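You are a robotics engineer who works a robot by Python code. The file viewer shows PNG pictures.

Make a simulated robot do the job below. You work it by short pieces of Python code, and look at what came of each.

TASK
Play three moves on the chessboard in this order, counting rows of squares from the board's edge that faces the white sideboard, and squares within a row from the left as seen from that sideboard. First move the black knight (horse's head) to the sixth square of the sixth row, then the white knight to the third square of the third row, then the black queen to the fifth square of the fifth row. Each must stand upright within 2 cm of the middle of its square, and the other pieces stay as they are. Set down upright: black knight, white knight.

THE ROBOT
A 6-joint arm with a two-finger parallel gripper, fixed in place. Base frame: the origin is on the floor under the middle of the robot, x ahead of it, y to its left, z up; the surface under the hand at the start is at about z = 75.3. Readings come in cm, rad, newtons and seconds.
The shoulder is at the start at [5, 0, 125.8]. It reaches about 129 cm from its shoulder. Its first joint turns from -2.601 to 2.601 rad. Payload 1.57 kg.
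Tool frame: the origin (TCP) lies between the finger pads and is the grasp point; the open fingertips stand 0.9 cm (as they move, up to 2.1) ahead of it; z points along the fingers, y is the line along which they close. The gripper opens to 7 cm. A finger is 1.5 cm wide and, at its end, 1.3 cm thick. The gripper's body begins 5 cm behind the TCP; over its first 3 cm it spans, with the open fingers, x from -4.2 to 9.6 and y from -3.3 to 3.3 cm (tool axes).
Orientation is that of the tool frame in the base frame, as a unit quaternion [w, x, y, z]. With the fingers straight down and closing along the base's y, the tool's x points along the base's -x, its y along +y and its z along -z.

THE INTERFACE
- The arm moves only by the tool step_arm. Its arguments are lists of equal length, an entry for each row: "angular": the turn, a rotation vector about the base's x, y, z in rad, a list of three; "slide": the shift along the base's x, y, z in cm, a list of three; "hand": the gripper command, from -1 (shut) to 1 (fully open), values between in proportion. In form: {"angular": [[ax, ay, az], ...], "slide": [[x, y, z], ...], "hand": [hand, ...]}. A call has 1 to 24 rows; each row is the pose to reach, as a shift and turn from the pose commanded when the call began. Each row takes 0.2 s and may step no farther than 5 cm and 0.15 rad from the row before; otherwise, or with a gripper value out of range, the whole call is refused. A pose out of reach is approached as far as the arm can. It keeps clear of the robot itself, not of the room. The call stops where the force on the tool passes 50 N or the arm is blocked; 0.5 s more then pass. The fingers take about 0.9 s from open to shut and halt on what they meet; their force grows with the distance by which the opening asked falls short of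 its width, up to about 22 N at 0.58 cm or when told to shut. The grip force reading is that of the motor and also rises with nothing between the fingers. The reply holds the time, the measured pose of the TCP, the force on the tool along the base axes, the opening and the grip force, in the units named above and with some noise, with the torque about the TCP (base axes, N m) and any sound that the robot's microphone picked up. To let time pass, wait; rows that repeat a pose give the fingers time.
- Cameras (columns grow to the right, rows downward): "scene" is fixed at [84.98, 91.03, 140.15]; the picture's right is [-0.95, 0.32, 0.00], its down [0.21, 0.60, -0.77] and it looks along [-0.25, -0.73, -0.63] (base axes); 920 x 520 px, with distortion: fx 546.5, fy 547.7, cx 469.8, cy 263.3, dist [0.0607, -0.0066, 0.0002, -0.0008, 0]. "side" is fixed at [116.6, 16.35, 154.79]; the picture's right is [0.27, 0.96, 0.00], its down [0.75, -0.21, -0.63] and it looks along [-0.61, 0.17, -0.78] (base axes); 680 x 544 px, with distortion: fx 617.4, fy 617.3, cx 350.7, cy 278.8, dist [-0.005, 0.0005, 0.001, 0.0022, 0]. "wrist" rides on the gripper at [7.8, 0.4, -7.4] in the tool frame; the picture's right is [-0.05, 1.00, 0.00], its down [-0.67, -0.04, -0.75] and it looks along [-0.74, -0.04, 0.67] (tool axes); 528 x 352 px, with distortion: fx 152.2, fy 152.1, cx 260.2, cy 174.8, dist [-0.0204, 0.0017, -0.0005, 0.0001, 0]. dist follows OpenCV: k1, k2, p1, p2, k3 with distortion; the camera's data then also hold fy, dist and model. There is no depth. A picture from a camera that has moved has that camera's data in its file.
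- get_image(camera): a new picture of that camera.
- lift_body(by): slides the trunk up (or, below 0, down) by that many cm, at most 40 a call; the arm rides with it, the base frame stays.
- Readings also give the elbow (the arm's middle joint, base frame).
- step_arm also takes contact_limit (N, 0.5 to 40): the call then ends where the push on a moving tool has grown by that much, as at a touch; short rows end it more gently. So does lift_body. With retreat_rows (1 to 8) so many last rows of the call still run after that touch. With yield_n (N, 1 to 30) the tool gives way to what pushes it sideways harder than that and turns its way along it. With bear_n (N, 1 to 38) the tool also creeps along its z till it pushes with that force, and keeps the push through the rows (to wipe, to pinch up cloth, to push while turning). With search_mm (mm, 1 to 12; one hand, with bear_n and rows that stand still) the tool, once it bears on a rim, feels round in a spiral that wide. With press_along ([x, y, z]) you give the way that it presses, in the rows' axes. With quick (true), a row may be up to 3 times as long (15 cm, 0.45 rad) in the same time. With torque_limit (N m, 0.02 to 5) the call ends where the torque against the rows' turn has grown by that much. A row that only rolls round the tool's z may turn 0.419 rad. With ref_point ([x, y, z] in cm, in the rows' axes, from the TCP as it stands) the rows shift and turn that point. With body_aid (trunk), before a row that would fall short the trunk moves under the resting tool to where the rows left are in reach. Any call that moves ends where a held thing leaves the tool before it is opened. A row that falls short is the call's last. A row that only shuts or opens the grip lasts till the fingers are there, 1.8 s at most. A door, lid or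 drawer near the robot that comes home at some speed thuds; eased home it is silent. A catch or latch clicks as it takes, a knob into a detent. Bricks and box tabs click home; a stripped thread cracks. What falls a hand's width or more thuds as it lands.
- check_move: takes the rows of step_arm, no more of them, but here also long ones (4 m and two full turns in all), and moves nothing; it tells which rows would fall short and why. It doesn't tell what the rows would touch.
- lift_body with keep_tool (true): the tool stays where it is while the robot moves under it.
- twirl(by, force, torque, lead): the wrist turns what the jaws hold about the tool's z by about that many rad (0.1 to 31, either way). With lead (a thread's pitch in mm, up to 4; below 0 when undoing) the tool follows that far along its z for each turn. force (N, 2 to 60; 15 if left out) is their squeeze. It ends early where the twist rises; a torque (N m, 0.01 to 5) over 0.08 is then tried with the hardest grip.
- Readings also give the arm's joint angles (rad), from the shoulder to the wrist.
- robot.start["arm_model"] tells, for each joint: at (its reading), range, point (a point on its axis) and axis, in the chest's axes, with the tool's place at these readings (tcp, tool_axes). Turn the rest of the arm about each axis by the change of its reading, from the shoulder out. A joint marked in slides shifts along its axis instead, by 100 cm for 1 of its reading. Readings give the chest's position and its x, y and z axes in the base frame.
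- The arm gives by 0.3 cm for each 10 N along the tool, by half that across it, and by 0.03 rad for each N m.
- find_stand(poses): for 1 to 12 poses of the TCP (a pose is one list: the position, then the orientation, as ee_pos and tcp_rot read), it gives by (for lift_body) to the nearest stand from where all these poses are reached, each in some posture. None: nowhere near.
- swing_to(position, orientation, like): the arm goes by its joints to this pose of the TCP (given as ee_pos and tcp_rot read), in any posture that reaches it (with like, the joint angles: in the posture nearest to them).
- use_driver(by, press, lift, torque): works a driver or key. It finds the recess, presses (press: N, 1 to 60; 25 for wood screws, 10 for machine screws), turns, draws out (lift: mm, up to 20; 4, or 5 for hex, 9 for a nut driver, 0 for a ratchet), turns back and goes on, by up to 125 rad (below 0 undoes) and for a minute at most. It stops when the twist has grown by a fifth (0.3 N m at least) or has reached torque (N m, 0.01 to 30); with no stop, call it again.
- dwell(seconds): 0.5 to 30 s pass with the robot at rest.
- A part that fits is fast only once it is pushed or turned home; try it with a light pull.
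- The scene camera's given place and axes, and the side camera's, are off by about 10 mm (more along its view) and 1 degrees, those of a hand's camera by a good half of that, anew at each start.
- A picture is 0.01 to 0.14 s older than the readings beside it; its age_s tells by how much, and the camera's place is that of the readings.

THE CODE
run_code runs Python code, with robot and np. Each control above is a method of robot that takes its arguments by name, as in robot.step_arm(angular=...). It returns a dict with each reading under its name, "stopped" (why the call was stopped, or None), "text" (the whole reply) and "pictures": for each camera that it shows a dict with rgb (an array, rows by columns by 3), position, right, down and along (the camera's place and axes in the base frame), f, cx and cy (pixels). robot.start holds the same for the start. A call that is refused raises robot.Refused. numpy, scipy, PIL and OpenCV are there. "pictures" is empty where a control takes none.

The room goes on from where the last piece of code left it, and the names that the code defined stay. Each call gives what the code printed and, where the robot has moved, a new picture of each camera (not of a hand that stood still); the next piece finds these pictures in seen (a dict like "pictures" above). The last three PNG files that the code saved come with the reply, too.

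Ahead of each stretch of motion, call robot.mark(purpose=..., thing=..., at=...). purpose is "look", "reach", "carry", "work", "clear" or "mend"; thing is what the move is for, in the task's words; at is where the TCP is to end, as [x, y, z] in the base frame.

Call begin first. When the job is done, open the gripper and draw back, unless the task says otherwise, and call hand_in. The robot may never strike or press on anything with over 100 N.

Request:
begin()

```text
The code runs in /workdir/runs/start0.
time: 0.0
ee_pos: [51.31, 38.04, 107.46]
tcp_rot: [0.0, 0.0, 1.0, 0.0]
contact_force: [-0.8, -0.6, -0.3]
wrist_torque: [-0.01, 0.0, 0.0]
gripper_width: 6.97
grip_force: 0.0
joint angles: [-0.688, 0.0, 0.059, 0.059, 0.0, -1.571, 0.688]
elbow: [43.45, 31.78, 125.8]
trunk travel left (down, up): [-75.3, 21.7]
chest position: [0.05, -0.01, 126.0]
chest axes: [[1.0, 0.0004, 0.0], [-0.0004, 1.0, -0.0001], [0.0, 0.0001, 1.0]]
at 0 s; pictures: scene, wrist, side
```

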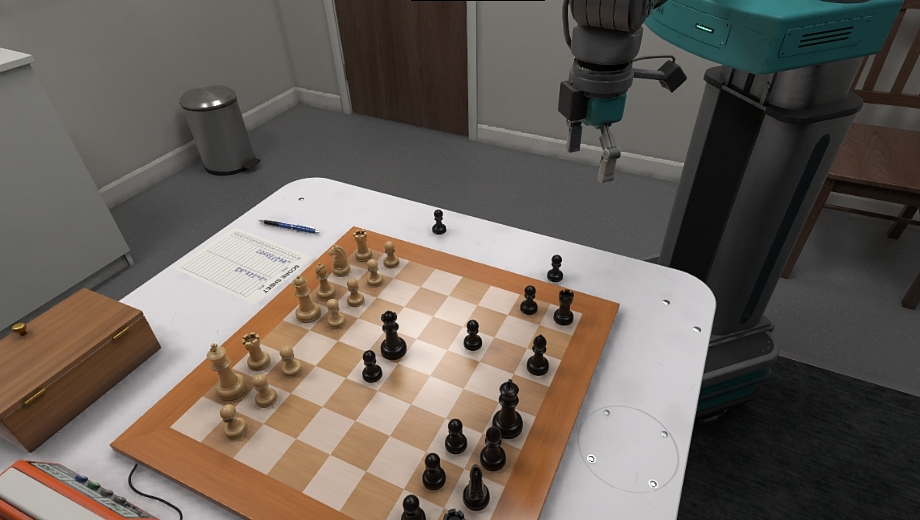

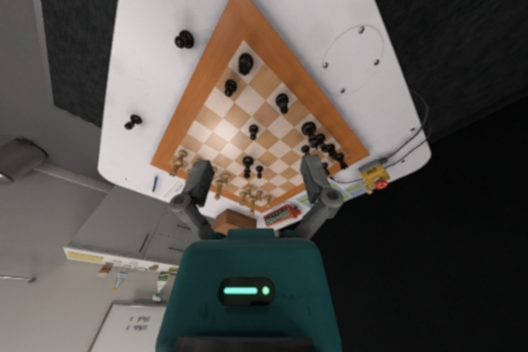

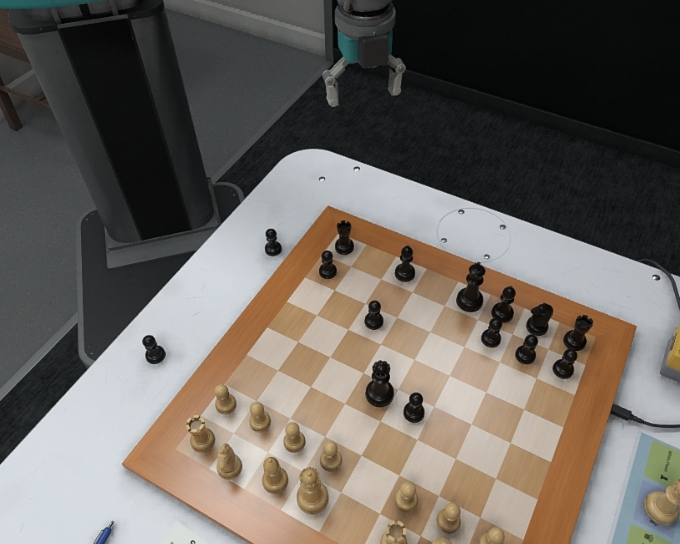

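```python
import cv2, pickle
from PIL import Image
print(robot.start.keys())
for k,v in robot.start.items():
    if k not in('pictures',): print(k,v)
P0=robot.start['pictures']
for k,p in P0.items():
    print(k,{a:b for a,b in p.items() if a!='rgb'})
    Image.fromarray(p['rgb']).save(f'{k}0.png')
def up(img,box,s,name):
    x0,y0,x1,y1=box
    im=Image.fromarray(img).crop(box).resize(((x1-x0)*s,(y1-y0)*s),Image.BICUBIC); im.save(name)
up(P0['scene']['rgb'],(100,190,660,520),3,'a.png')
up(P0['side']['rgb'],(100,180,660,544),3,'b.png')
up(P0['wrist']['rgb'],(0,0,528,352),3,'c.png')
```

```text
dict_keys(['stopped', 'text', 'time', 'ee_pos', 'tcp_rot', 'contact_force', 'wrist_torque', 'gripper_width', 'grip_force', 'joint angles', 'elbow', 'trunk travel left (down, up)', 'chest position', 'chest axes', 'pictures', 'arm_model'])
stopped None
text time: 0.0
ee_pos: [51.31, 38.04, 107.46]
tcp_rot: [0.0, 0.0, 1.0, 0.0]
contact_force: [-0.8, -0.6, -0.3]
wrist_torque: [-0.01, 0.0, 0.0]
gripper_width: 6.97
grip_force: 0.0
joint angles: [-0.688, 0.0, 0.059, 0.059, 0.0, -1.571, 0.688]
elbow: [43.45, 31.78, 125.8]
trunk travel left (down, up): [-75.3, 21.7]
chest position: [0.05, -0.01, 126.0]
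chest axes: [[1.0, 0.0004, 0.0], [-0.0004, 1.0, -0.0001], [0.0, 0.0001, 1.0]]
time 0.0
ee_pos [51.31, 38.04, 107.46]
tcp_rot [0.0, 0.0, 1.0, 0.0]
contact_force [-0.8, -0.6, -0.3]
wrist_torque [-0.01, 0.0, 0.0]
gripper_width 6.97
grip_force 0.0
joint angles [-0.688, 0.0, 0.059, 0.059, 0.0, -1.571, 0.688]
elbow [43.45, 31.78, 125.8]
trunk travel left (down, up) [-75.3, 21.7]
chest position [0.05, -0.01, 126.0]
chest axes [[1.0, 0.0004, 0.0], [-0.0004, 1.0, -0.0001], [0.0, 0.0001, 1.0]]
arm_model {'at': [-0.68818, 0.0, 0.05934, 0.05934, -0.00017, -1.5701, 0.68783], 'range': [[-2.56563, 2.56563], [0.0, 0.0], [0.0, 0.31416], [0.0, 0.31416], [-2.86234, 2.86234], [-2.00713, 2.00713], [-3.00197, 3.00197]], 'point': [[4.99, -0.01, -11.28], [4.99, -0.01, -0.28], [37.38, 26.63, -0.28], [43.51, 31.67, -0.28], [43.51, 31.67, -0.28], [51.24, 38.02, -0.28], [51.24, 38.02, -6.78]], 'axis': [[0.0, 0.0001, -1.0], [0.0, 0.0, 0.0], [0.7724, 0.6352, 0.0001], [0.7724, 0.6352, 0.0001], [0.7724, 0.6352, 0.0001], [0.6352, -0.7724, 0.0001], [0.0006, 0.0003, -1.0]], 'slides': [False, False, True, True, False, False, False], 'tcp': [51.25, 38.03, -18.89], 'tool_axes': [[-1.0, -0.0004, -0.0006], [-0.0003, 1.0, 0.0003], [0.0006, 0.0003, -1.0]]}
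scene {'position': array([ 84.98,  91.03, 140.15]), 'right': array([-0.946 ,  0.3243,  0.    ]), 'down': array([ 0.2058,  0.6003, -0.7728]), 'along': array([-0.2506, -0.7311, -0.6346]), 'f': 546.5, 'cx': 469.8, 'cy': 263.3, 'fy': 547.7, 'dist': array([ 0.0607, -0.0066,  0.0002, -0.0008,  0.    ]), 'model': 'radial', 'age_s': 0.085}
wrist {'position': array([ 43.5 ,  38.49, 114.84]), 'right': array([ 5.240e-02,  9.986e-01, -7.000e-04]), 'down': array([ 0.6659, -0.0344,  0.7453]), 'along': array([ 0.7441, -0.0395, -0.6669]), 'f': 152.2, 'cx': 260.2, 'cy': 174.8, 'fy': 152.1, 'dist': array([-0.0204,  0.0017, -0.0005,  0.0001,  0.    ]), 'model': 'radial', 'age_s': 0.082}
side {'position': array([116.6 ,  16.35, 154.79]), 'right': array([0.2675, 0.9636, 0.    ]), 'down': array([ 0.7473, -0.2074, -0.6313]), 'along': array([-0.6083,  0.1688, -0.7755]), 'f': 617.4, 'cx': 350.7, 'cy': 278.8, 'fy': 617.3, 'dist': array([-0.005 ,  0.0005,  0.001 ,  0.0022,  0.    ]), 'model': 'radial', 'age_s': 0.071}
at 0 s; pictures: a.png, b.png, c.png
```

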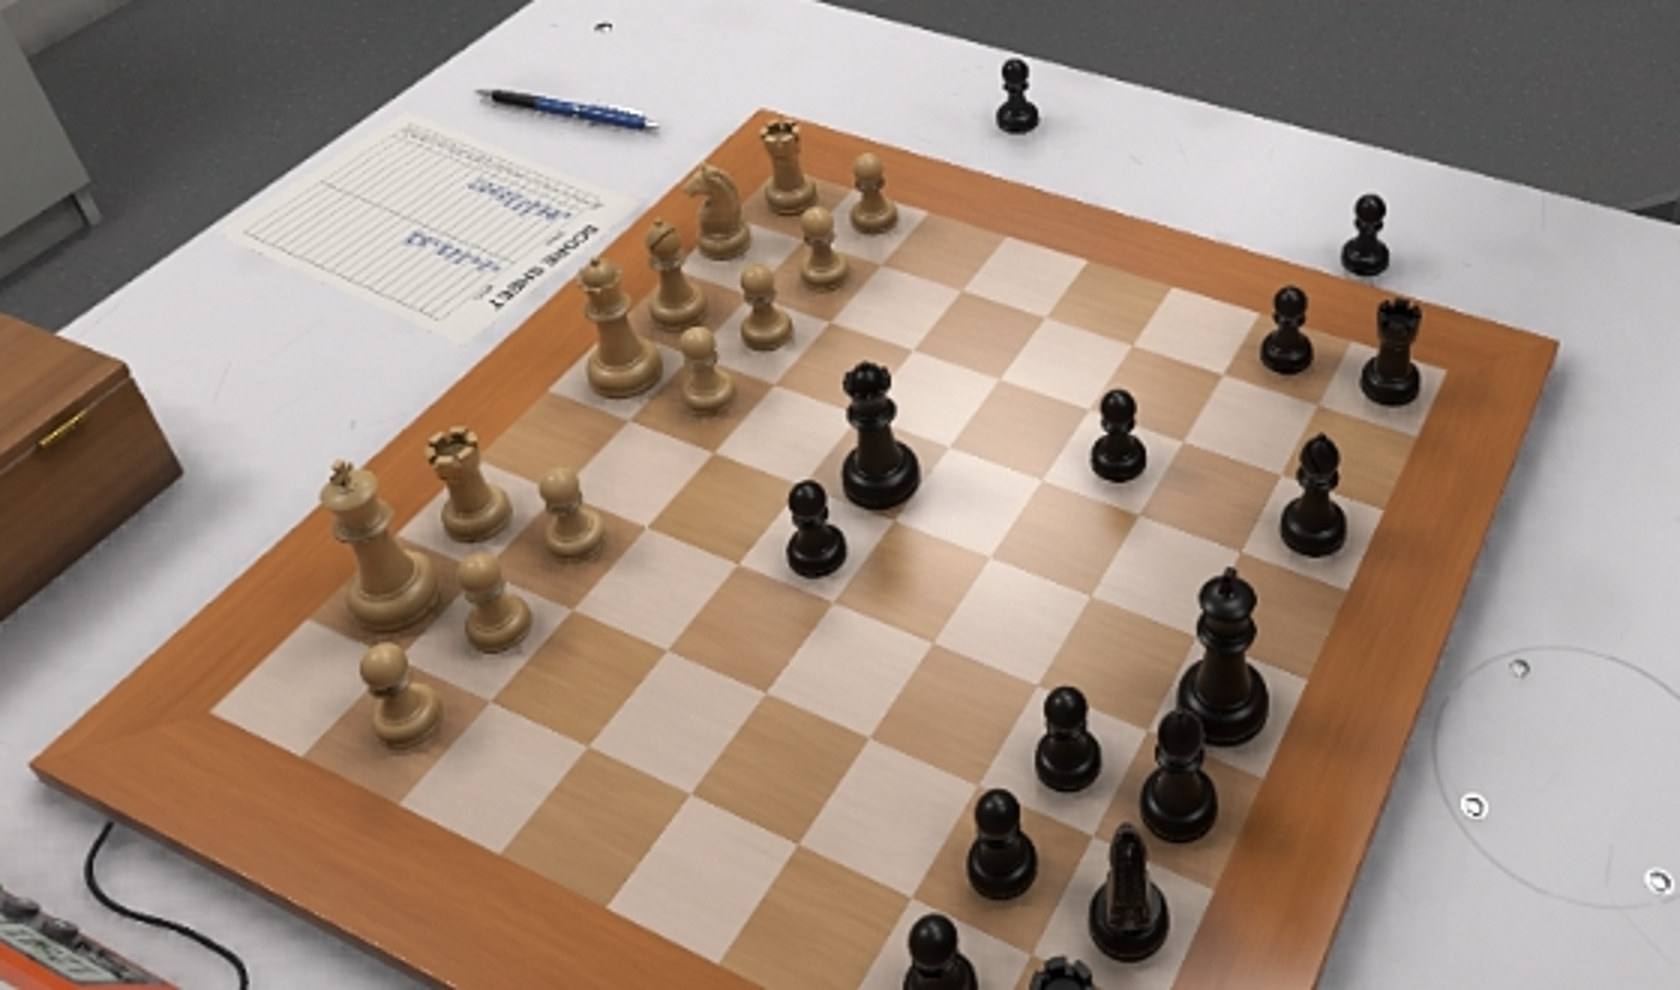

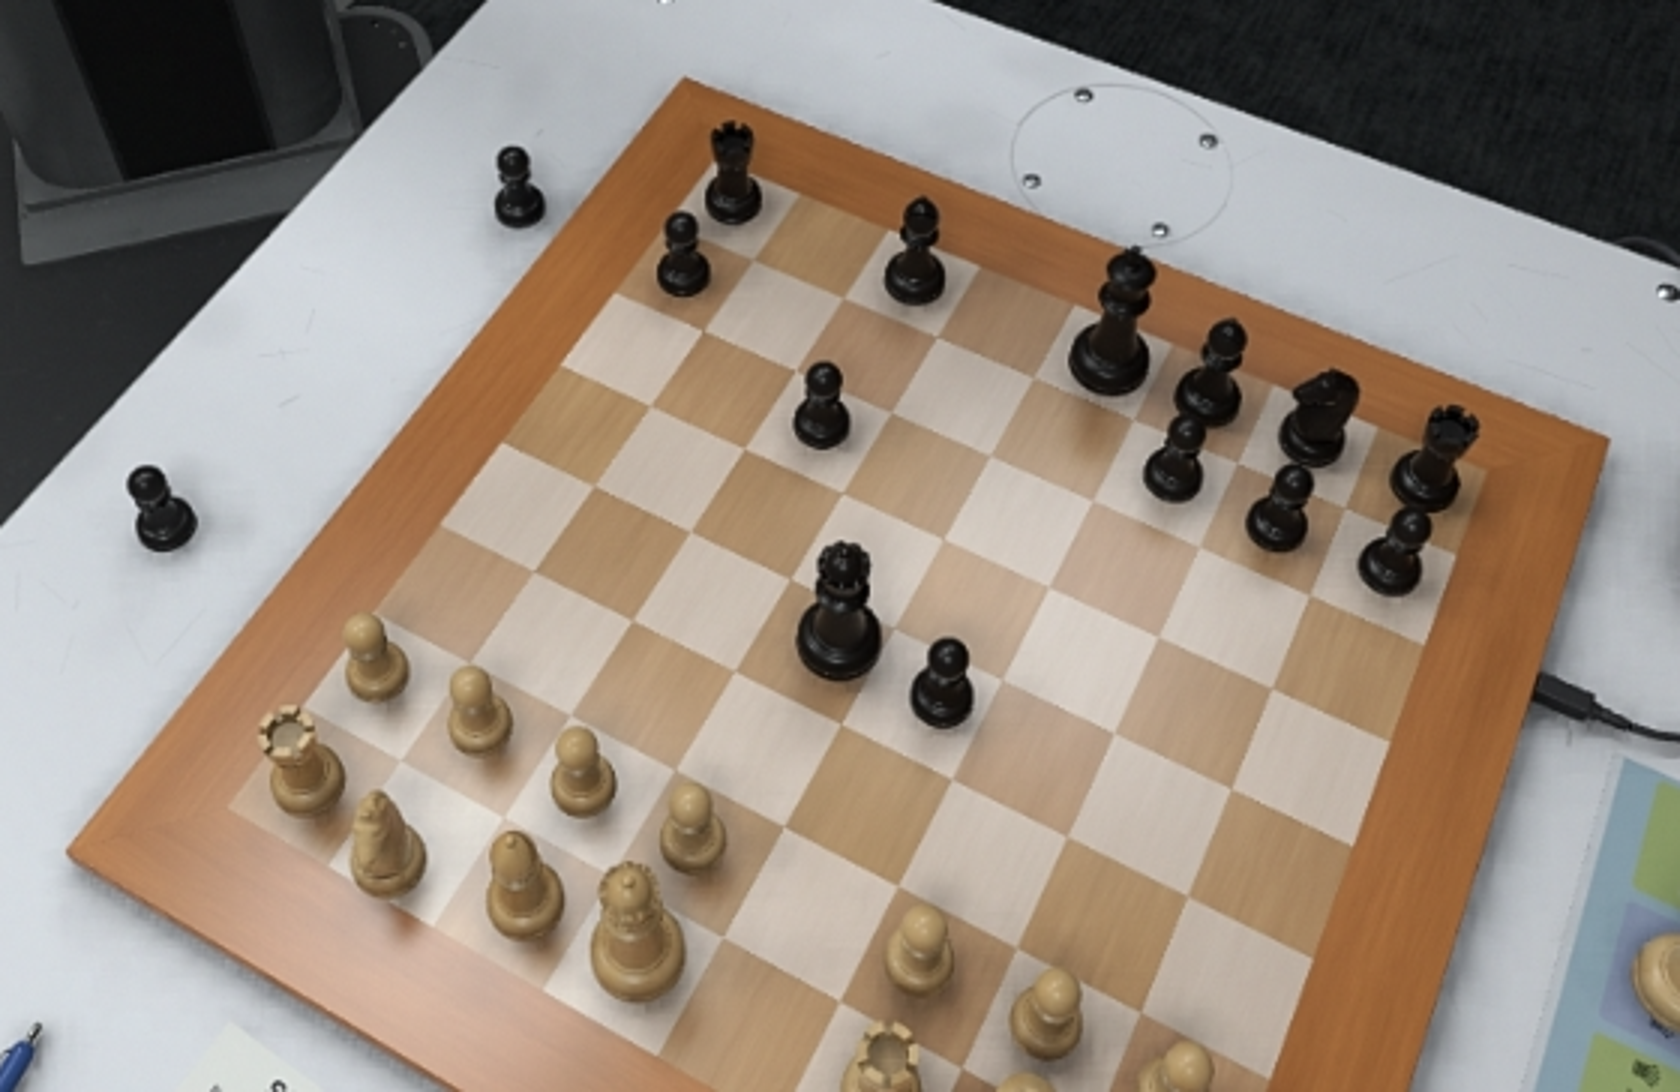

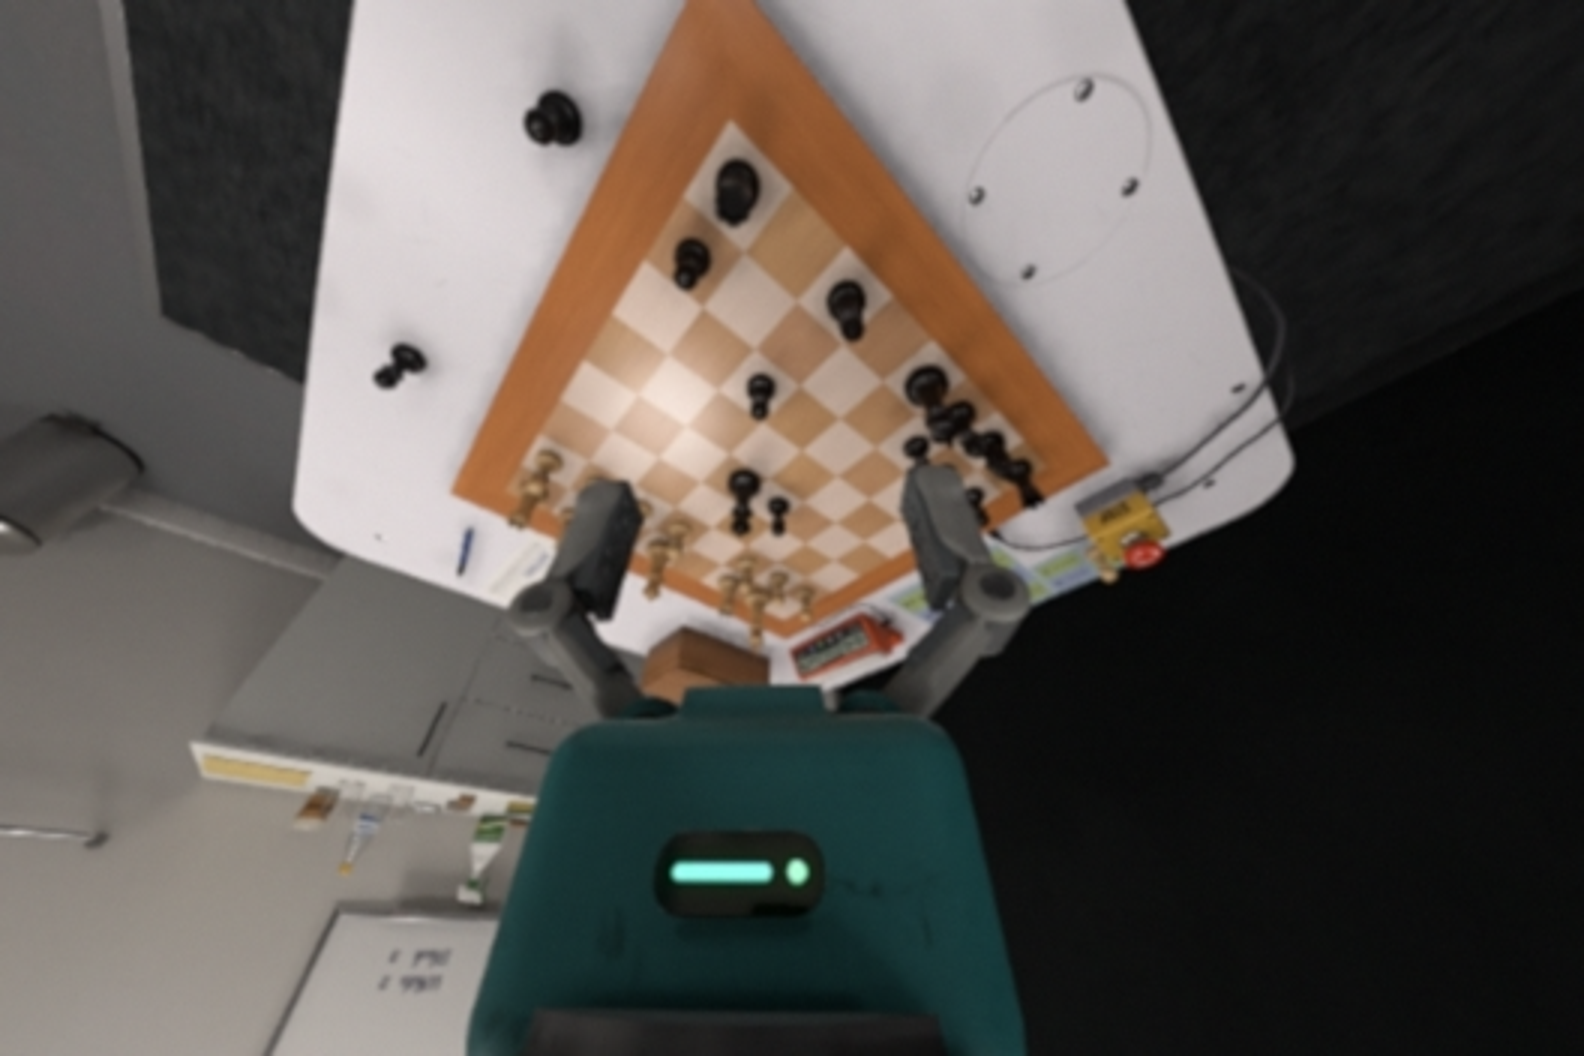

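```python
from scipy.spatial.transform import Rotation as Rot
from scipy.optimize import least_squares
def K(p): return np.array([[p['f'],0,p['cx']],[0,p['fy'],p['cy']],[0,0,1.]])
def Rc(p):
    M=np.array([p['right'],p['down'],p['along']],float); u,s,vt=np.linalg.svd(M); return u@vt
def undist(p,px): return cv2.undistortPoints(np.array(px,float).reshape(-1,1,2),K(p),np.array(p['dist'],float)).reshape(-1,2)
def distort(p,n):
    n=np.array(n,float).reshape(-1,2)
    return cv2.projectPoints(np.c_[n,np.ones(len(n))],np.zeros(3),np.zeros(3),K(p),np.array(p['dist'],float))[0].reshape(-1,2)
def proj(p,X):
    X=np.array(X,float).reshape(-1,3); c=(X-p['position'])@Rc(p).T
    return distort(p,c[:,:2]/c[:,2:])
def ray(p,px):
    n=undist(p,px); d=np.c_[n,np.ones(len(n))]@Rc(p); return d/np.linalg.norm(d,axis=1)[:,None]
def onz(p,px,z):
    d=ray(p,px); return p['position']+d*((z-p['position'][2])/d[:,2])[:,None]
def avg(cam,n=8):
    ps=[robot.get_image(camera=cam)['pictures'][cam] for _ in range(n)]
    p=dict(ps[-1]); p['rgb']=np.mean([q['rgb'].astype(float) for q in ps],0).round().astype(np.uint8); return p
A0={c:avg(c) for c in('scene','side','wrist')}
seed={'side':([(1,1),(1,6),(7,3),(7,2),(7,6),(8,8),(0,0)],(np.array([(402,760),(703,332),(1188,897),(1141,1012),(1310,598),(1487,468),(230,805)])+.5)/3-.5+[100,180]),
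'scene':([(8,0),(0,8),(0,2),(8,4),(8,2)],(np.array([(212,712),(1447,372),(927,213),(607,908),(402,802)])+.5)/3-.5+[100,190]),
'wrist':([(0,8),(1,7),(1,6),(2,7),(0,6),(1,5),(4,6),(1,4),(4,5)],(np.array([(731,120),(746,253),(705,308),(796,301),(645,262),(669,355),(841,419),(638,397),(803,452)])+.5)/3-.5)}
G=np.array([(i,j) for i in range(1,8) for j in range(1,8)],float)
def corners(p,px0,win=4):
    g=cv2.cvtColor(p['rgb'],cv2.COLOR_RGB2LAB).astype(np.float32)
    g=p['rgb'][:,:,2].astype(np.float32)
    H,W=g.shape
    ok=(px0[:,0]>8)&(px0[:,0]<W-8)&(px0[:,1]>8)&(px0[:,1]<H-8)
    out=px0.copy()
    out[ok]=cv2.cornerSubPix(g,px0[ok].astype(np.float32).reshape(-1,1,2),(win,win),(-1,-1),(3,50,1e-3)).reshape(-1,2)
    return out,ok
obs={}
for c,(ij,px) in seed.items():
    p=A0[c]
    Hm,_=cv2.findHomography(np.array(ij,float),undist(p,px))
    for it in range(3):
        pr=distort(p,cv2.perspectiveTransform(G.reshape(-1,1,2),Hm))
        q,ok=corners(p,pr,3 if c=='wrist' else 4)
        e=np.linalg.norm(q-pr,axis=1); ok&=(e<[2.5,1,0.6][it])&(e>1e-4)
        Hm,_=cv2.findHomography(G[ok],undist(p,q[ok]),cv2.LMEDS if it<2 else 0)
    obs[c]=(G[ok],q[ok]); print(c,ok.sum(),e[ok].mean())
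    X=onz(p,q[ok],77)
    Aff=np.linalg.lstsq(np.c_[G[ok],np.ones(ok.sum())],X[:,:2],rcond=None)[0]; print(Aff,np.linalg.norm(Aff[:2],axis=1))
    im=cv2.resize(p['rgb'],None,fx=2,fy=2,interpolation=cv2.INTER_CUBIC)
    for a in q[ok]: cv2.circle(im,tuple(np.round(a*2+.5).astype(int)),3,(255,0,0),1)
    Image.fromarray(im).save(c+'_c.png')
```

```text
side 43 0.13325746783563522
[[ 3.8753765   3.9795945 ]
 [-4.02142848  3.87704224]
 [77.37484996  2.88452221]] [5.55479211 5.5859953 ]
scene 34 0.1977175478009978
[[ 3.81487826  3.88694715]
 [-3.87822275  3.74242719]
 [77.98811419  6.3774782 ]] [5.4462514  5.38946871]
wrist 23 0.2521010276272208
[[ 3.80123733  3.82268786]
 [-3.8535746   3.75988631]
 [78.11670201  4.92472568]] [5.39095054 5.38393743]
at 0 s; pictures: side_c.png, scene_c.png, wrist_c.png
```

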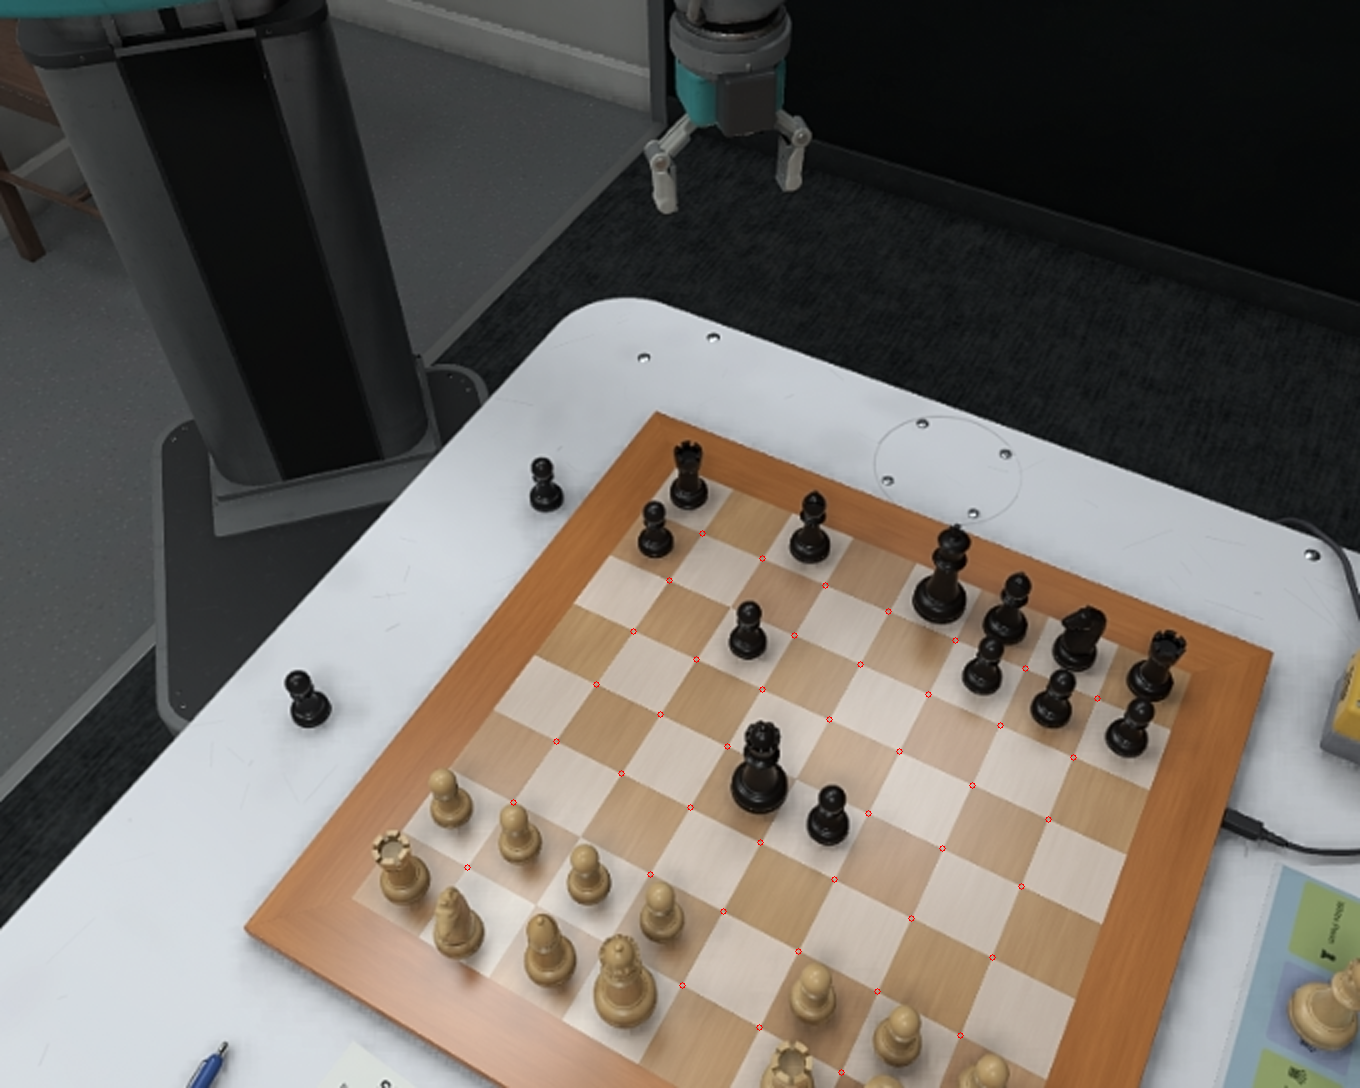

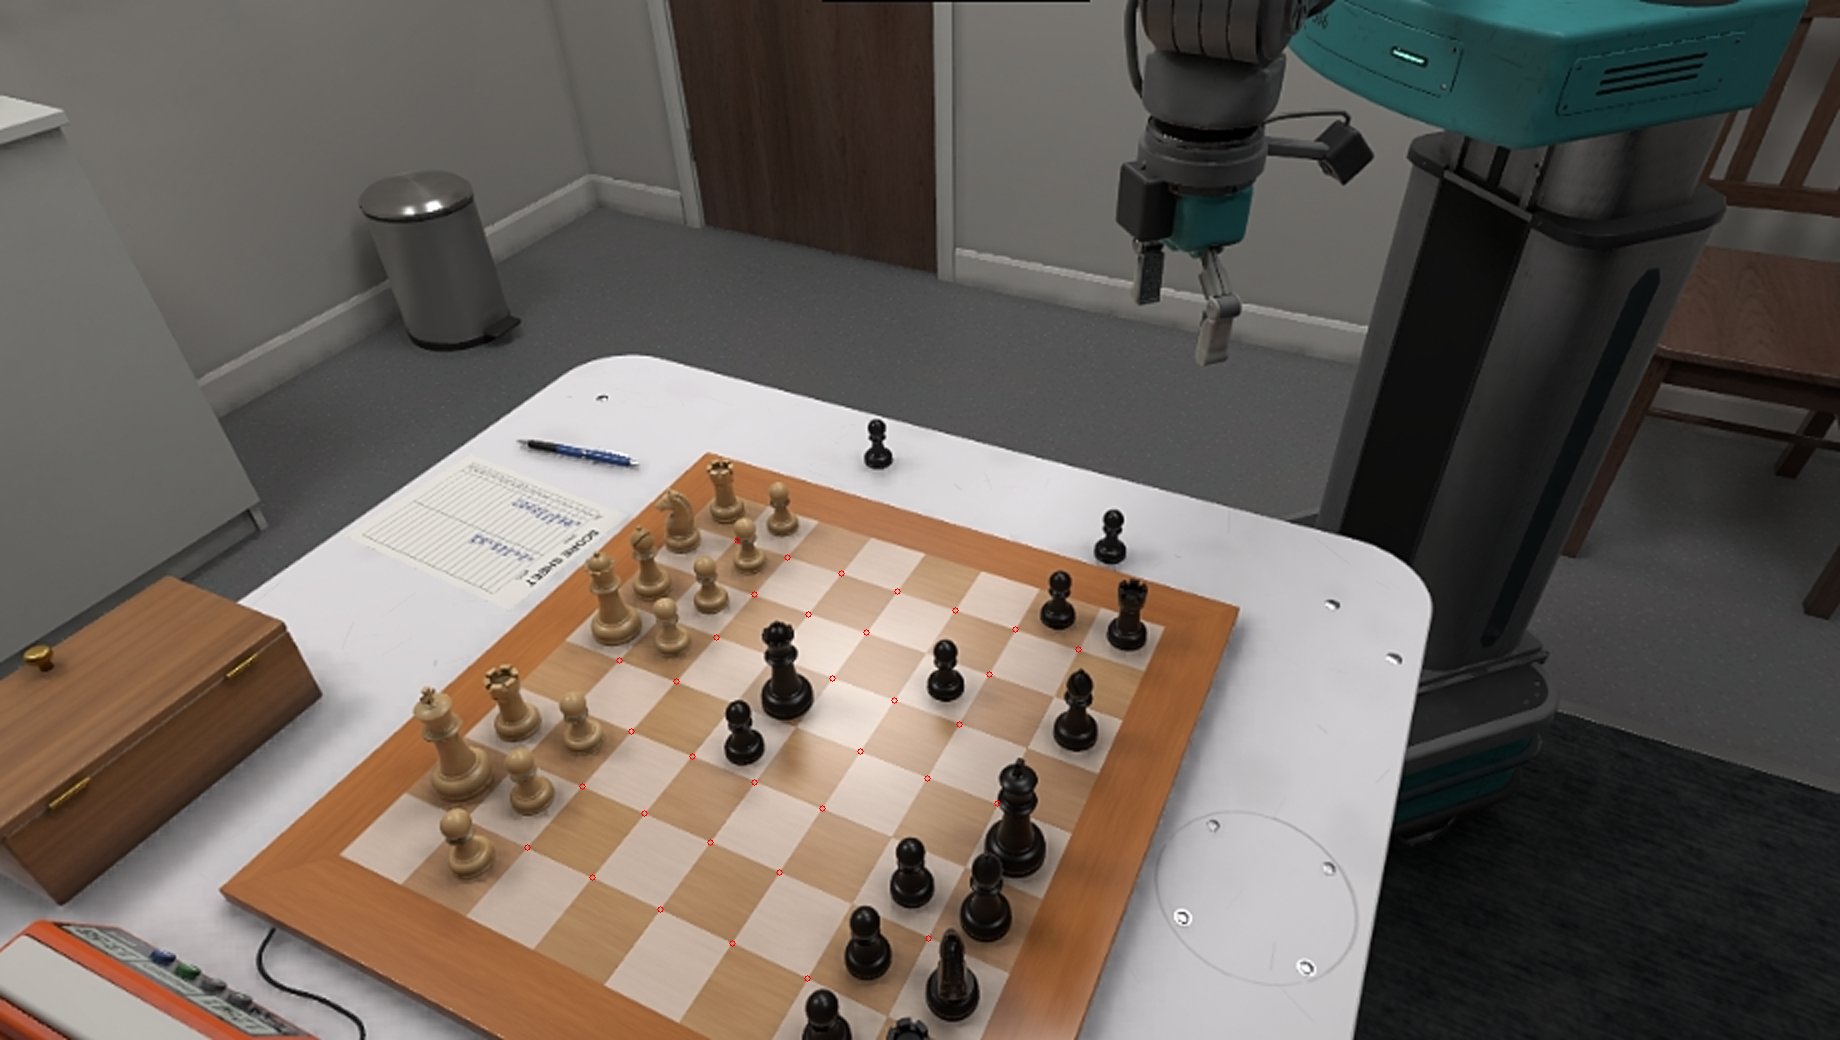

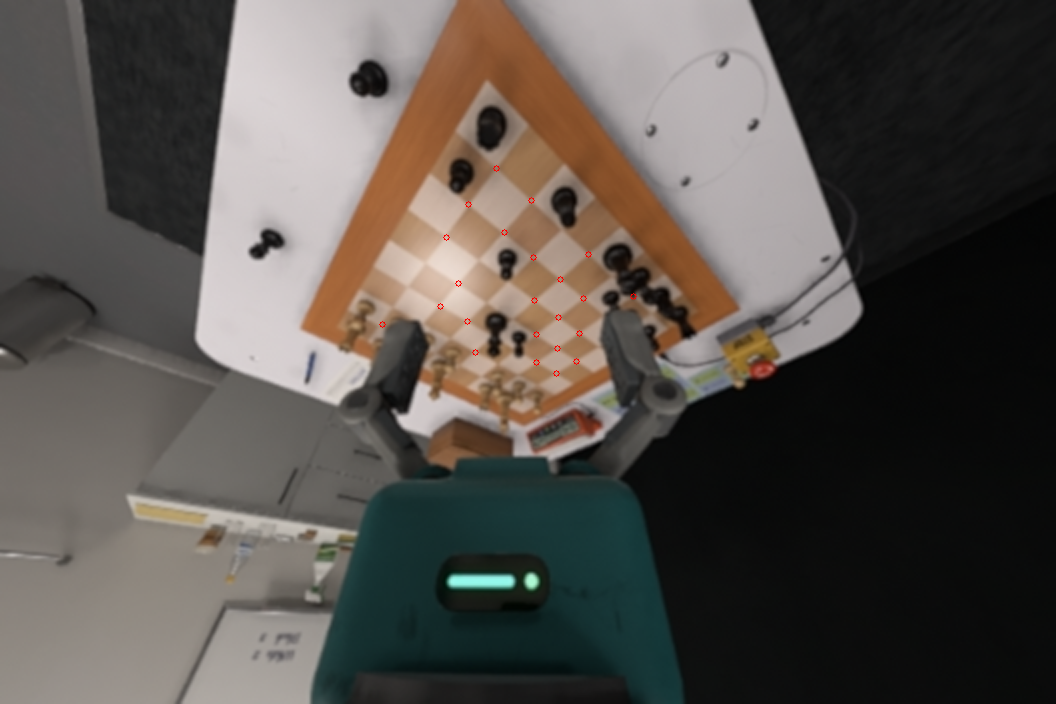

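```python
from PIL import ImageDraw
def crop(p,box,s,gam=1.0,pts=None,grid=10):
    x0,y0,x1,y1=box
    img=(255*(p['rgb']/255.)**gam).astype(np.uint8)
    im=Image.fromarray(img).crop(box).resize(((x1-x0)*s,(y1-y0)*s),Image.BICUBIC)
    d=ImageDraw.Draw(im)
    if grid:
        for x in range(-(-x0//grid)*grid,x1,grid):
            X=(x-x0+.5)*s; d.line([X,0,X,6],fill=(255,255,0)); d.text((X+2,6),str(x),fill=(255,255,0))
        for y in range(-(-y0//grid)*grid,y1,grid):
            Y=(y-y0+.5)*s; d.line([0,Y,6,Y],fill=(255,255,0)); d.text((8,Y-5),str(y),fill=(255,255,0))
    if pts is not None:
        for a in pts:
            X,Y=(a[0]-x0+.5)*s,(a[1]-y0+.5)*s; d.ellipse([X-1.5,Y-1.5,X+1.5,Y+1.5],fill=(255,0,0))
    return im
def side_by(ims,name):
    W=sum(i.width for i in ims);H=max(i.height for i in ims); o=Image.new('RGB',(W,H));x=0
    for i in ims:o.paste(i,(x,0));x+=i.width
    o.save(name)
def Rt(r): q=r['tcp_rot']; return Rot.from_quat([q[1],q[2],q[3],q[0]]).as_matrix()
r0=robot.start
tips=np.array([[x,y*s,0.9] for x in(-.75,.75) for y in(3.5,4.8) for s in(-1,1)])
tw=tips@Rt(r0).T+r0['ee_pos']
crop(A0['scene'],(545,90,645,200),10,.7,proj(A0['scene'],tw)).save('a.png')
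crop(A0['side'],(310,20,420,120),10,.7,proj(A0['side'],tw)).save('b.png')
crop(A0['wrist'],(160,130,360,250),8,.7,proj(A0['wrist'],tw)).save('c.png')
```

```text
at 0 s; pictures: a.png, b.png, c.png
```

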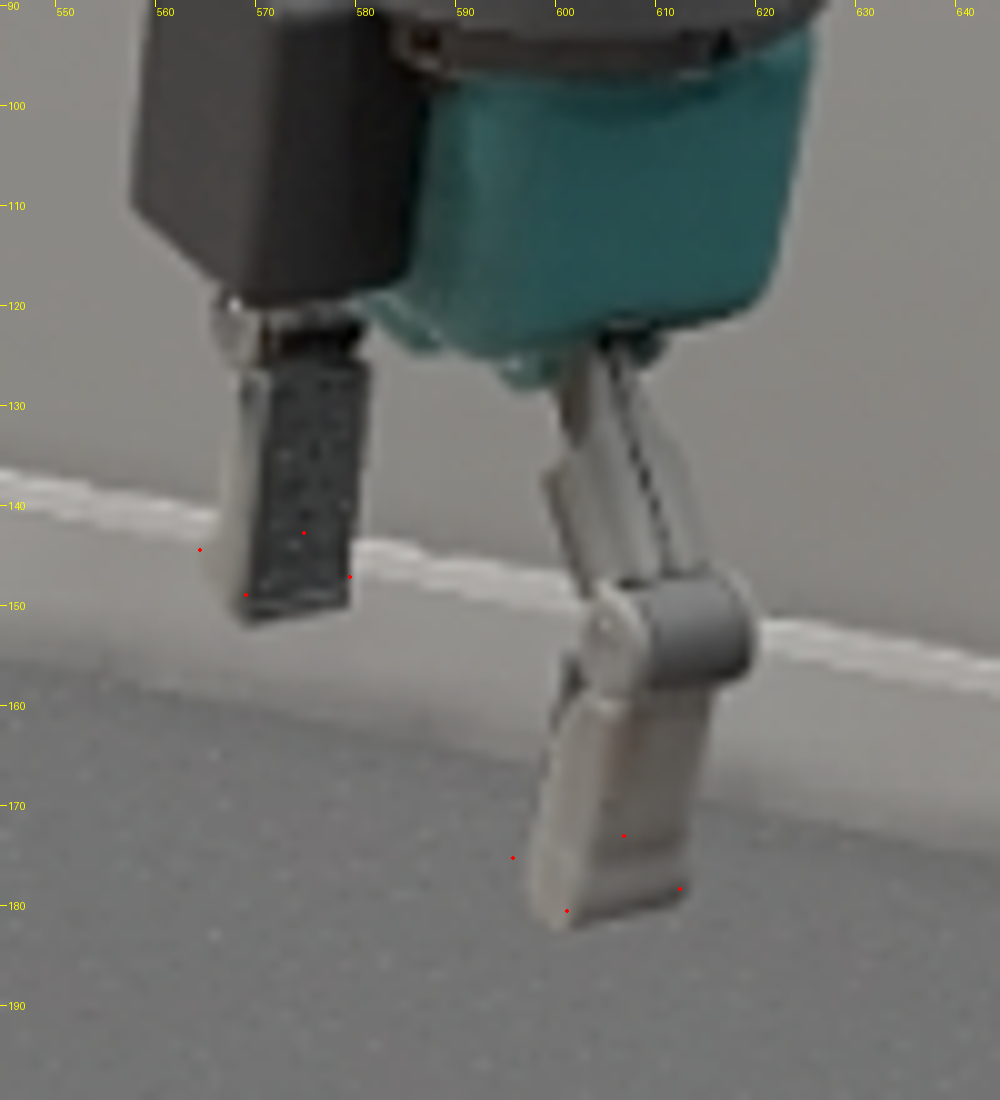

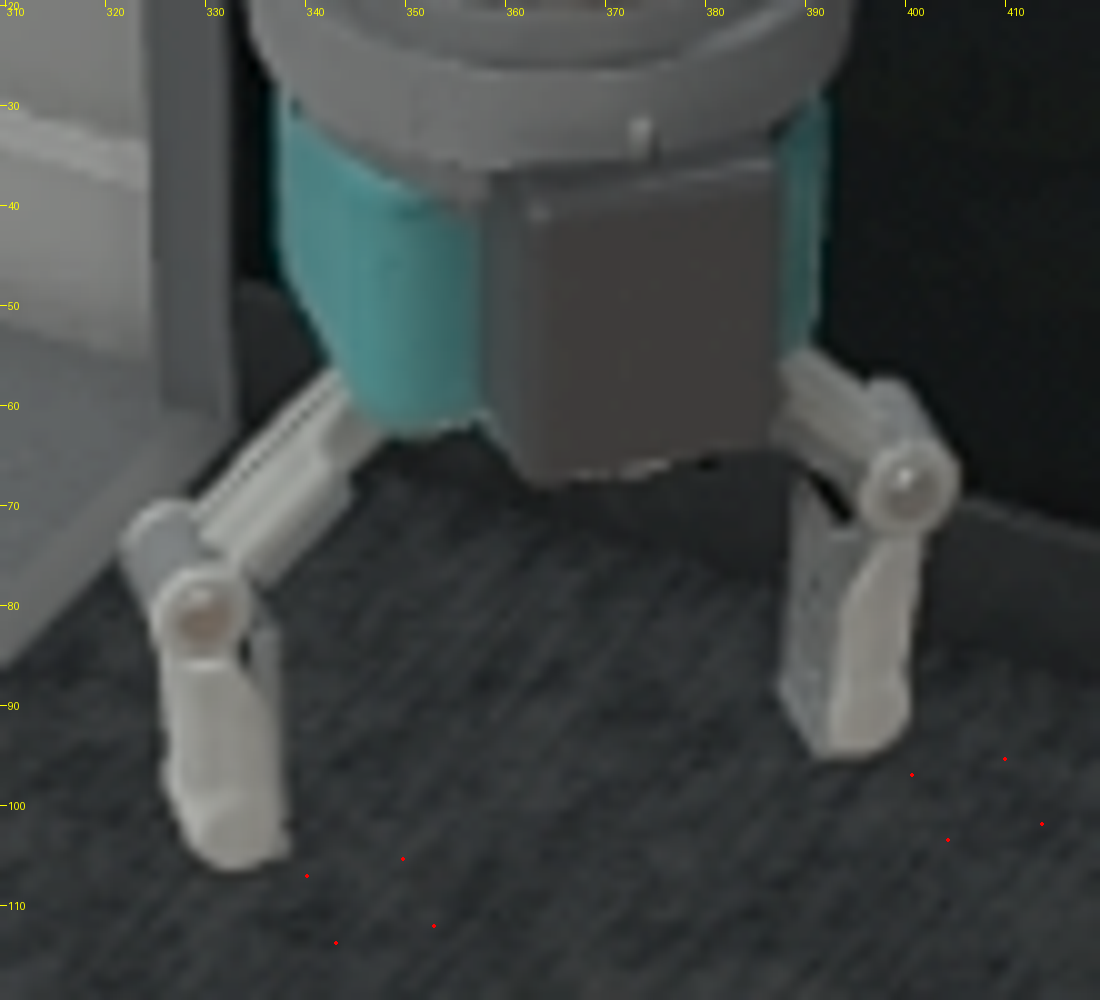

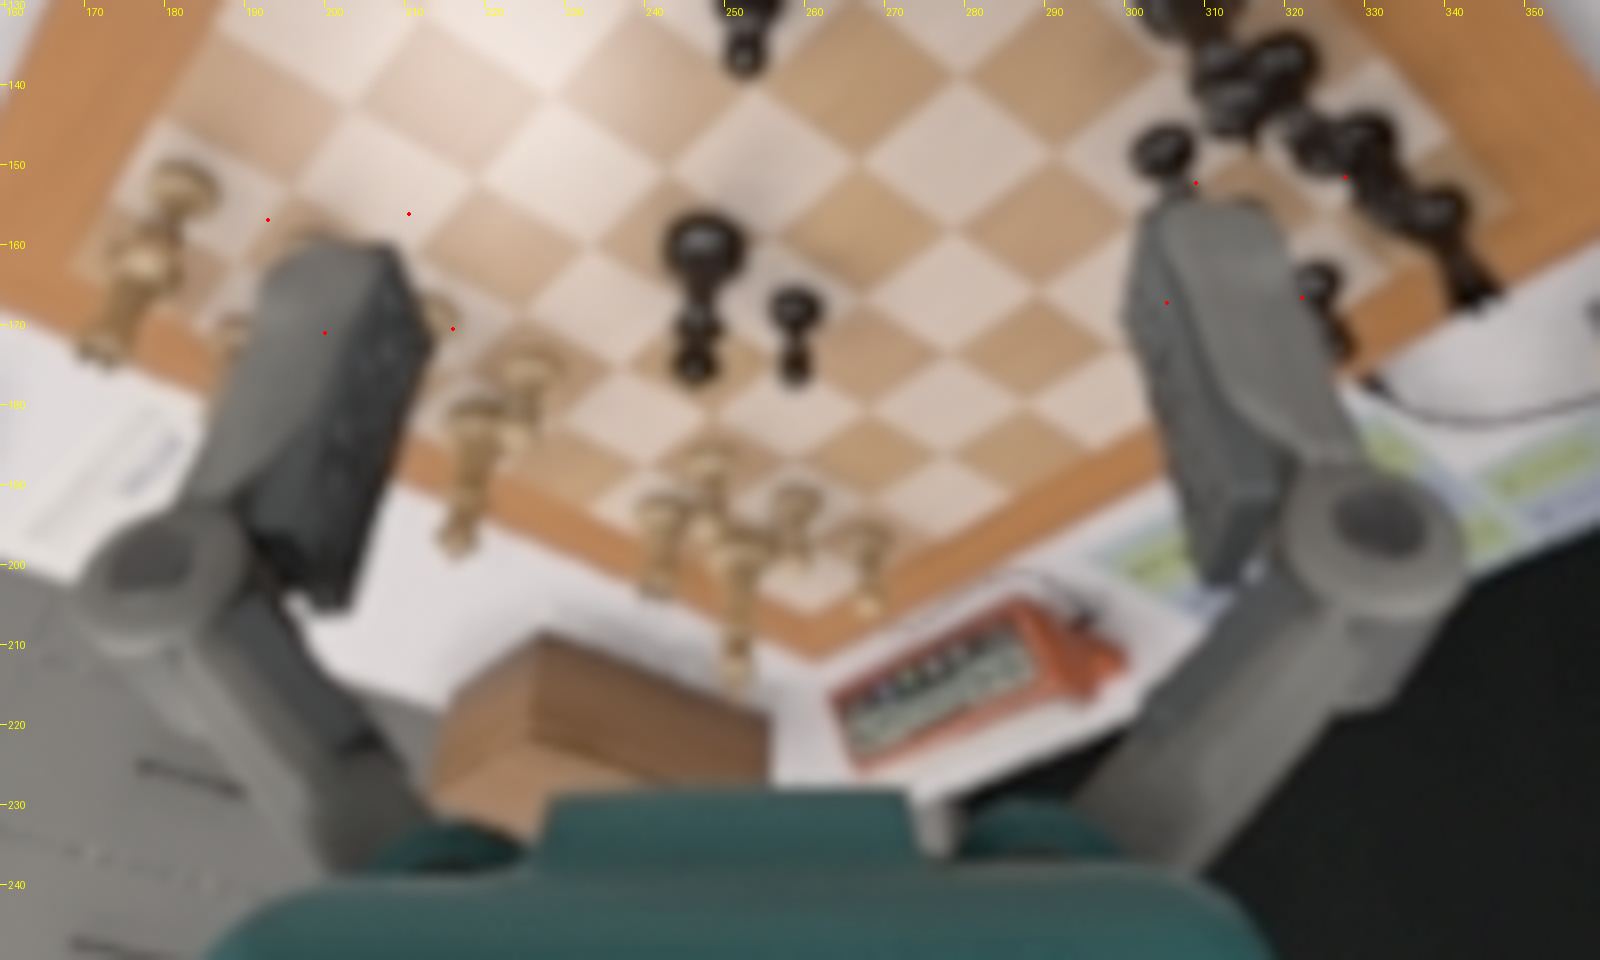

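```python
R0=Rt(r0); t0=np.array(r0['ee_pos'])
pw=A0['wrist']
Wpos=R0.T@(pw['position']-t0); Wrot=Rc(pw)@R0   # cam in tool
print(Wpos,Wrot)
def mk(p,pos,R):
    q=dict(p); q['position']=pos; q['right'],q['down'],q['along']=R; return q
def fixcam(p,d):  # d: dpos in cam axes, rotvec in cam axes
    R=Rc(p); return mk(p,p['position']+d[:3]@R,Rot.from_rotvec(d[3:]).as_matrix()@R)
IDX={'scene':slice(0,6),'side':slice(6,12),'wrist':slice(12,18)}
def Bw(ij,b,h=0):
    ij=np.array(ij,float).reshape(-1,2)-4; c,s=np.cos(b[3]),np.sin(b[3])
    return np.c_[b[0]+b[4]*(c*ij[:,0]-s*ij[:,1]),b[1]+b[4]*(s*ij[:,0]+c*ij[:,1]),np.full(len(ij),b[2]+h)]
gridobs=[(c,A0[c],*obs[c]) for c in obs]
# finger features: kind, sx, sy, px
fobs=[('scene',A0['scene'],R0,t0,[('t',-1,-1,(569.3,152.2)),('t',1,-1,(579.3,150)),('t',-1,1,(597,178.3)),('h',-1,1,(605.5,153.5)),('h',-1,-1,(567.8,122.5))]),
('side',A0['side'],R0,t0,[('t',-1,-1,(338.3,105)),('t',-1,1,(391,95)),('t',1,1,(387.3,88.8)),('h',-1,-1,(329.8,80.8)),('h',-1,1,(400.3,68.2))]),
('wrist',A0['wrist'],R0,t0,[('t',1,-1,(208,160)),('t',-1,-1,(213.7,172.5)),('t',1,1,(303,155.8)),('t',-1,1,(299.7,168.8)),('h',1,-1,(178.3,199.7)),('h',1,1,(331.7,194.7))])]
extra=[]
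def res(x):
    b=x[18:23]; f=x[23:29]; r=[]
    for c,p,ij,q in gridobs:
        r.append(((proj(fixcam(p,x[IDX[c]]),Bw(ij,b))-q)/(0.35 if c=='wrist' else .25)).ravel())
    for c,p,R,t,L in fobs:
        for k,sx,sy,px in L:
            v=(f[:3] if k=='t' else f[3:])*[sx,sy,1]
            r.append((proj(fixcam(p,x[IDX[c]]),R@v+t)[0]-px)/0.7)
    for c in IDX:
        s=.6 if c=='wrist' else 1
        r.append(x[IDX[c]]/(s*np.array([.7,.7,1.2,.012,.012,.012])))
    r.append((f-[.7,3.49,.9,.8,4.4,-2.3])/[.05,.05,.08,.1,.5,.5])
    r.append([(b[2]-77)/1.0])
    for e in extra: r.append(e(x))
    return np.concatenate(r)
x0=np.r_[np.zeros(18),77.8,35.5,77,np.pi/4,5.45,.7,3.49,.9,.8,4.4,-2.3]
sol=least_squares(res,x0,loss='soft_l1'); X=sol.x
sd=np.sqrt(np.diag(np.linalg.inv(sol.jac.T@sol.jac)))
np.set_printoptions(precision=3,suppress=True,linewidth=150)
print(X[:18].reshape(3,6),X[18:23],sd[18:23],X[23:],sol.cost)
print(res(X)[200:])
B=X[18:23]
C={c:fixcam(A0[c],X[IDX[c]]) for c in IDX}
def tri(L):
    A=np.zeros((3,3));b=np.zeros(3)
    for p,px in L:
        d=ray(p,px)[0];M=np.eye(3)-np.outer(d,d);A+=M;b+=M@p['position']
    x=np.linalg.solve(A,b); return x,[np.round(proj(p,x)[0]-px,1) for p,px in L]
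# table screws
for a,b in [((1213,825),(887,481)),((1329,868),(922,423)),((1306,967),(1005,454)),((1183,917),(973,513)),((1332,604),(643,357))]:
    print(tri([(C['scene'],np.array(a)/2-.25),(C['side'],np.array(b)/2-.25)]))
```

```text
[ 7.81  0.45 -7.38] [[-5.23900007e-02  9.98626453e-01  7.03000399e-04]
 [-6.65942481e-01 -3.44121114e-02 -7.45208977e-01]
 [-7.44161206e-01 -3.95096566e-02  6.66830628e-01]]
[[ 0.159 -0.49   0.306 -0.002  0.005 -0.015]
 [ 0.984 -0.351  0.919  0.013 -0.007 -0.012]
 [ 0.371 -0.13  -0.648 -0.     0.003 -0.004]] [77.861 35.416 76.726  0.787  5.491] [0.29  0.13  0.34  0.004 0.059] [ 0.712  3.554  0.911  0.805  4.564 -2.729] 39.31492184070339
[ 0.103 -0.571  0.041 -0.17  -0.     0.161 -0.536  1.72   0.327 -0.752 -0.314 -1.206  0.067 -0.52   0.378 -0.573  0.045  0.306  0.168  0.895  0.781
 -0.545  0.16  -0.388 -0.987 -0.367  0.04   0.028  0.024  0.259 -0.142  0.454  0.227 -0.7    0.255 -0.17   0.401 -1.222  1.405 -0.502  0.766  1.113
 -0.61  -1.018  0.884 -0.31  -0.901 -0.057  0.468 -0.55   0.244  1.279  0.133  0.048  0.327 -0.857 -0.274]
(array([52.174, 52.636, 75.132]), [array([-0.1,  0.1]), array([-0. , -0.1])])
(array([46.642, 58.181, 75.2  ]), [array([ 0., -0.]), array([0., 0.])])
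(array([52.171, 63.658, 75.215]), [array([-0.2,  0.2]), array([-0.1, -0.2])])
(array([57.649, 58.186, 75.213]), [array([-0.1,  0.1]), array([-0.1, -0.1])])
(array([31.246, 36.436, 75.229]), [array([ 0.1, -0.1]), array([0. , 0.1])])
at 0 s; pictures: none, as the robot has not moved
```

```python
side_by([crop(C['scene'],(450,455,505,520),12,.45),crop(C['side'],(515,290,565,345),14,.45)],'a.png')
side_by([crop(C['scene'],(320,235,365,285),16,1.2),crop(C['side'],(205,432,255,490),14,1.2)],'b.png')
side_by([crop(C['scene'],(370,300,420,370),12,.45),crop(C['side'],(355,350,405,415),14,.45)],'c.png')
```

```text
at 0 s; pictures: a.png, b.png, c.png
```

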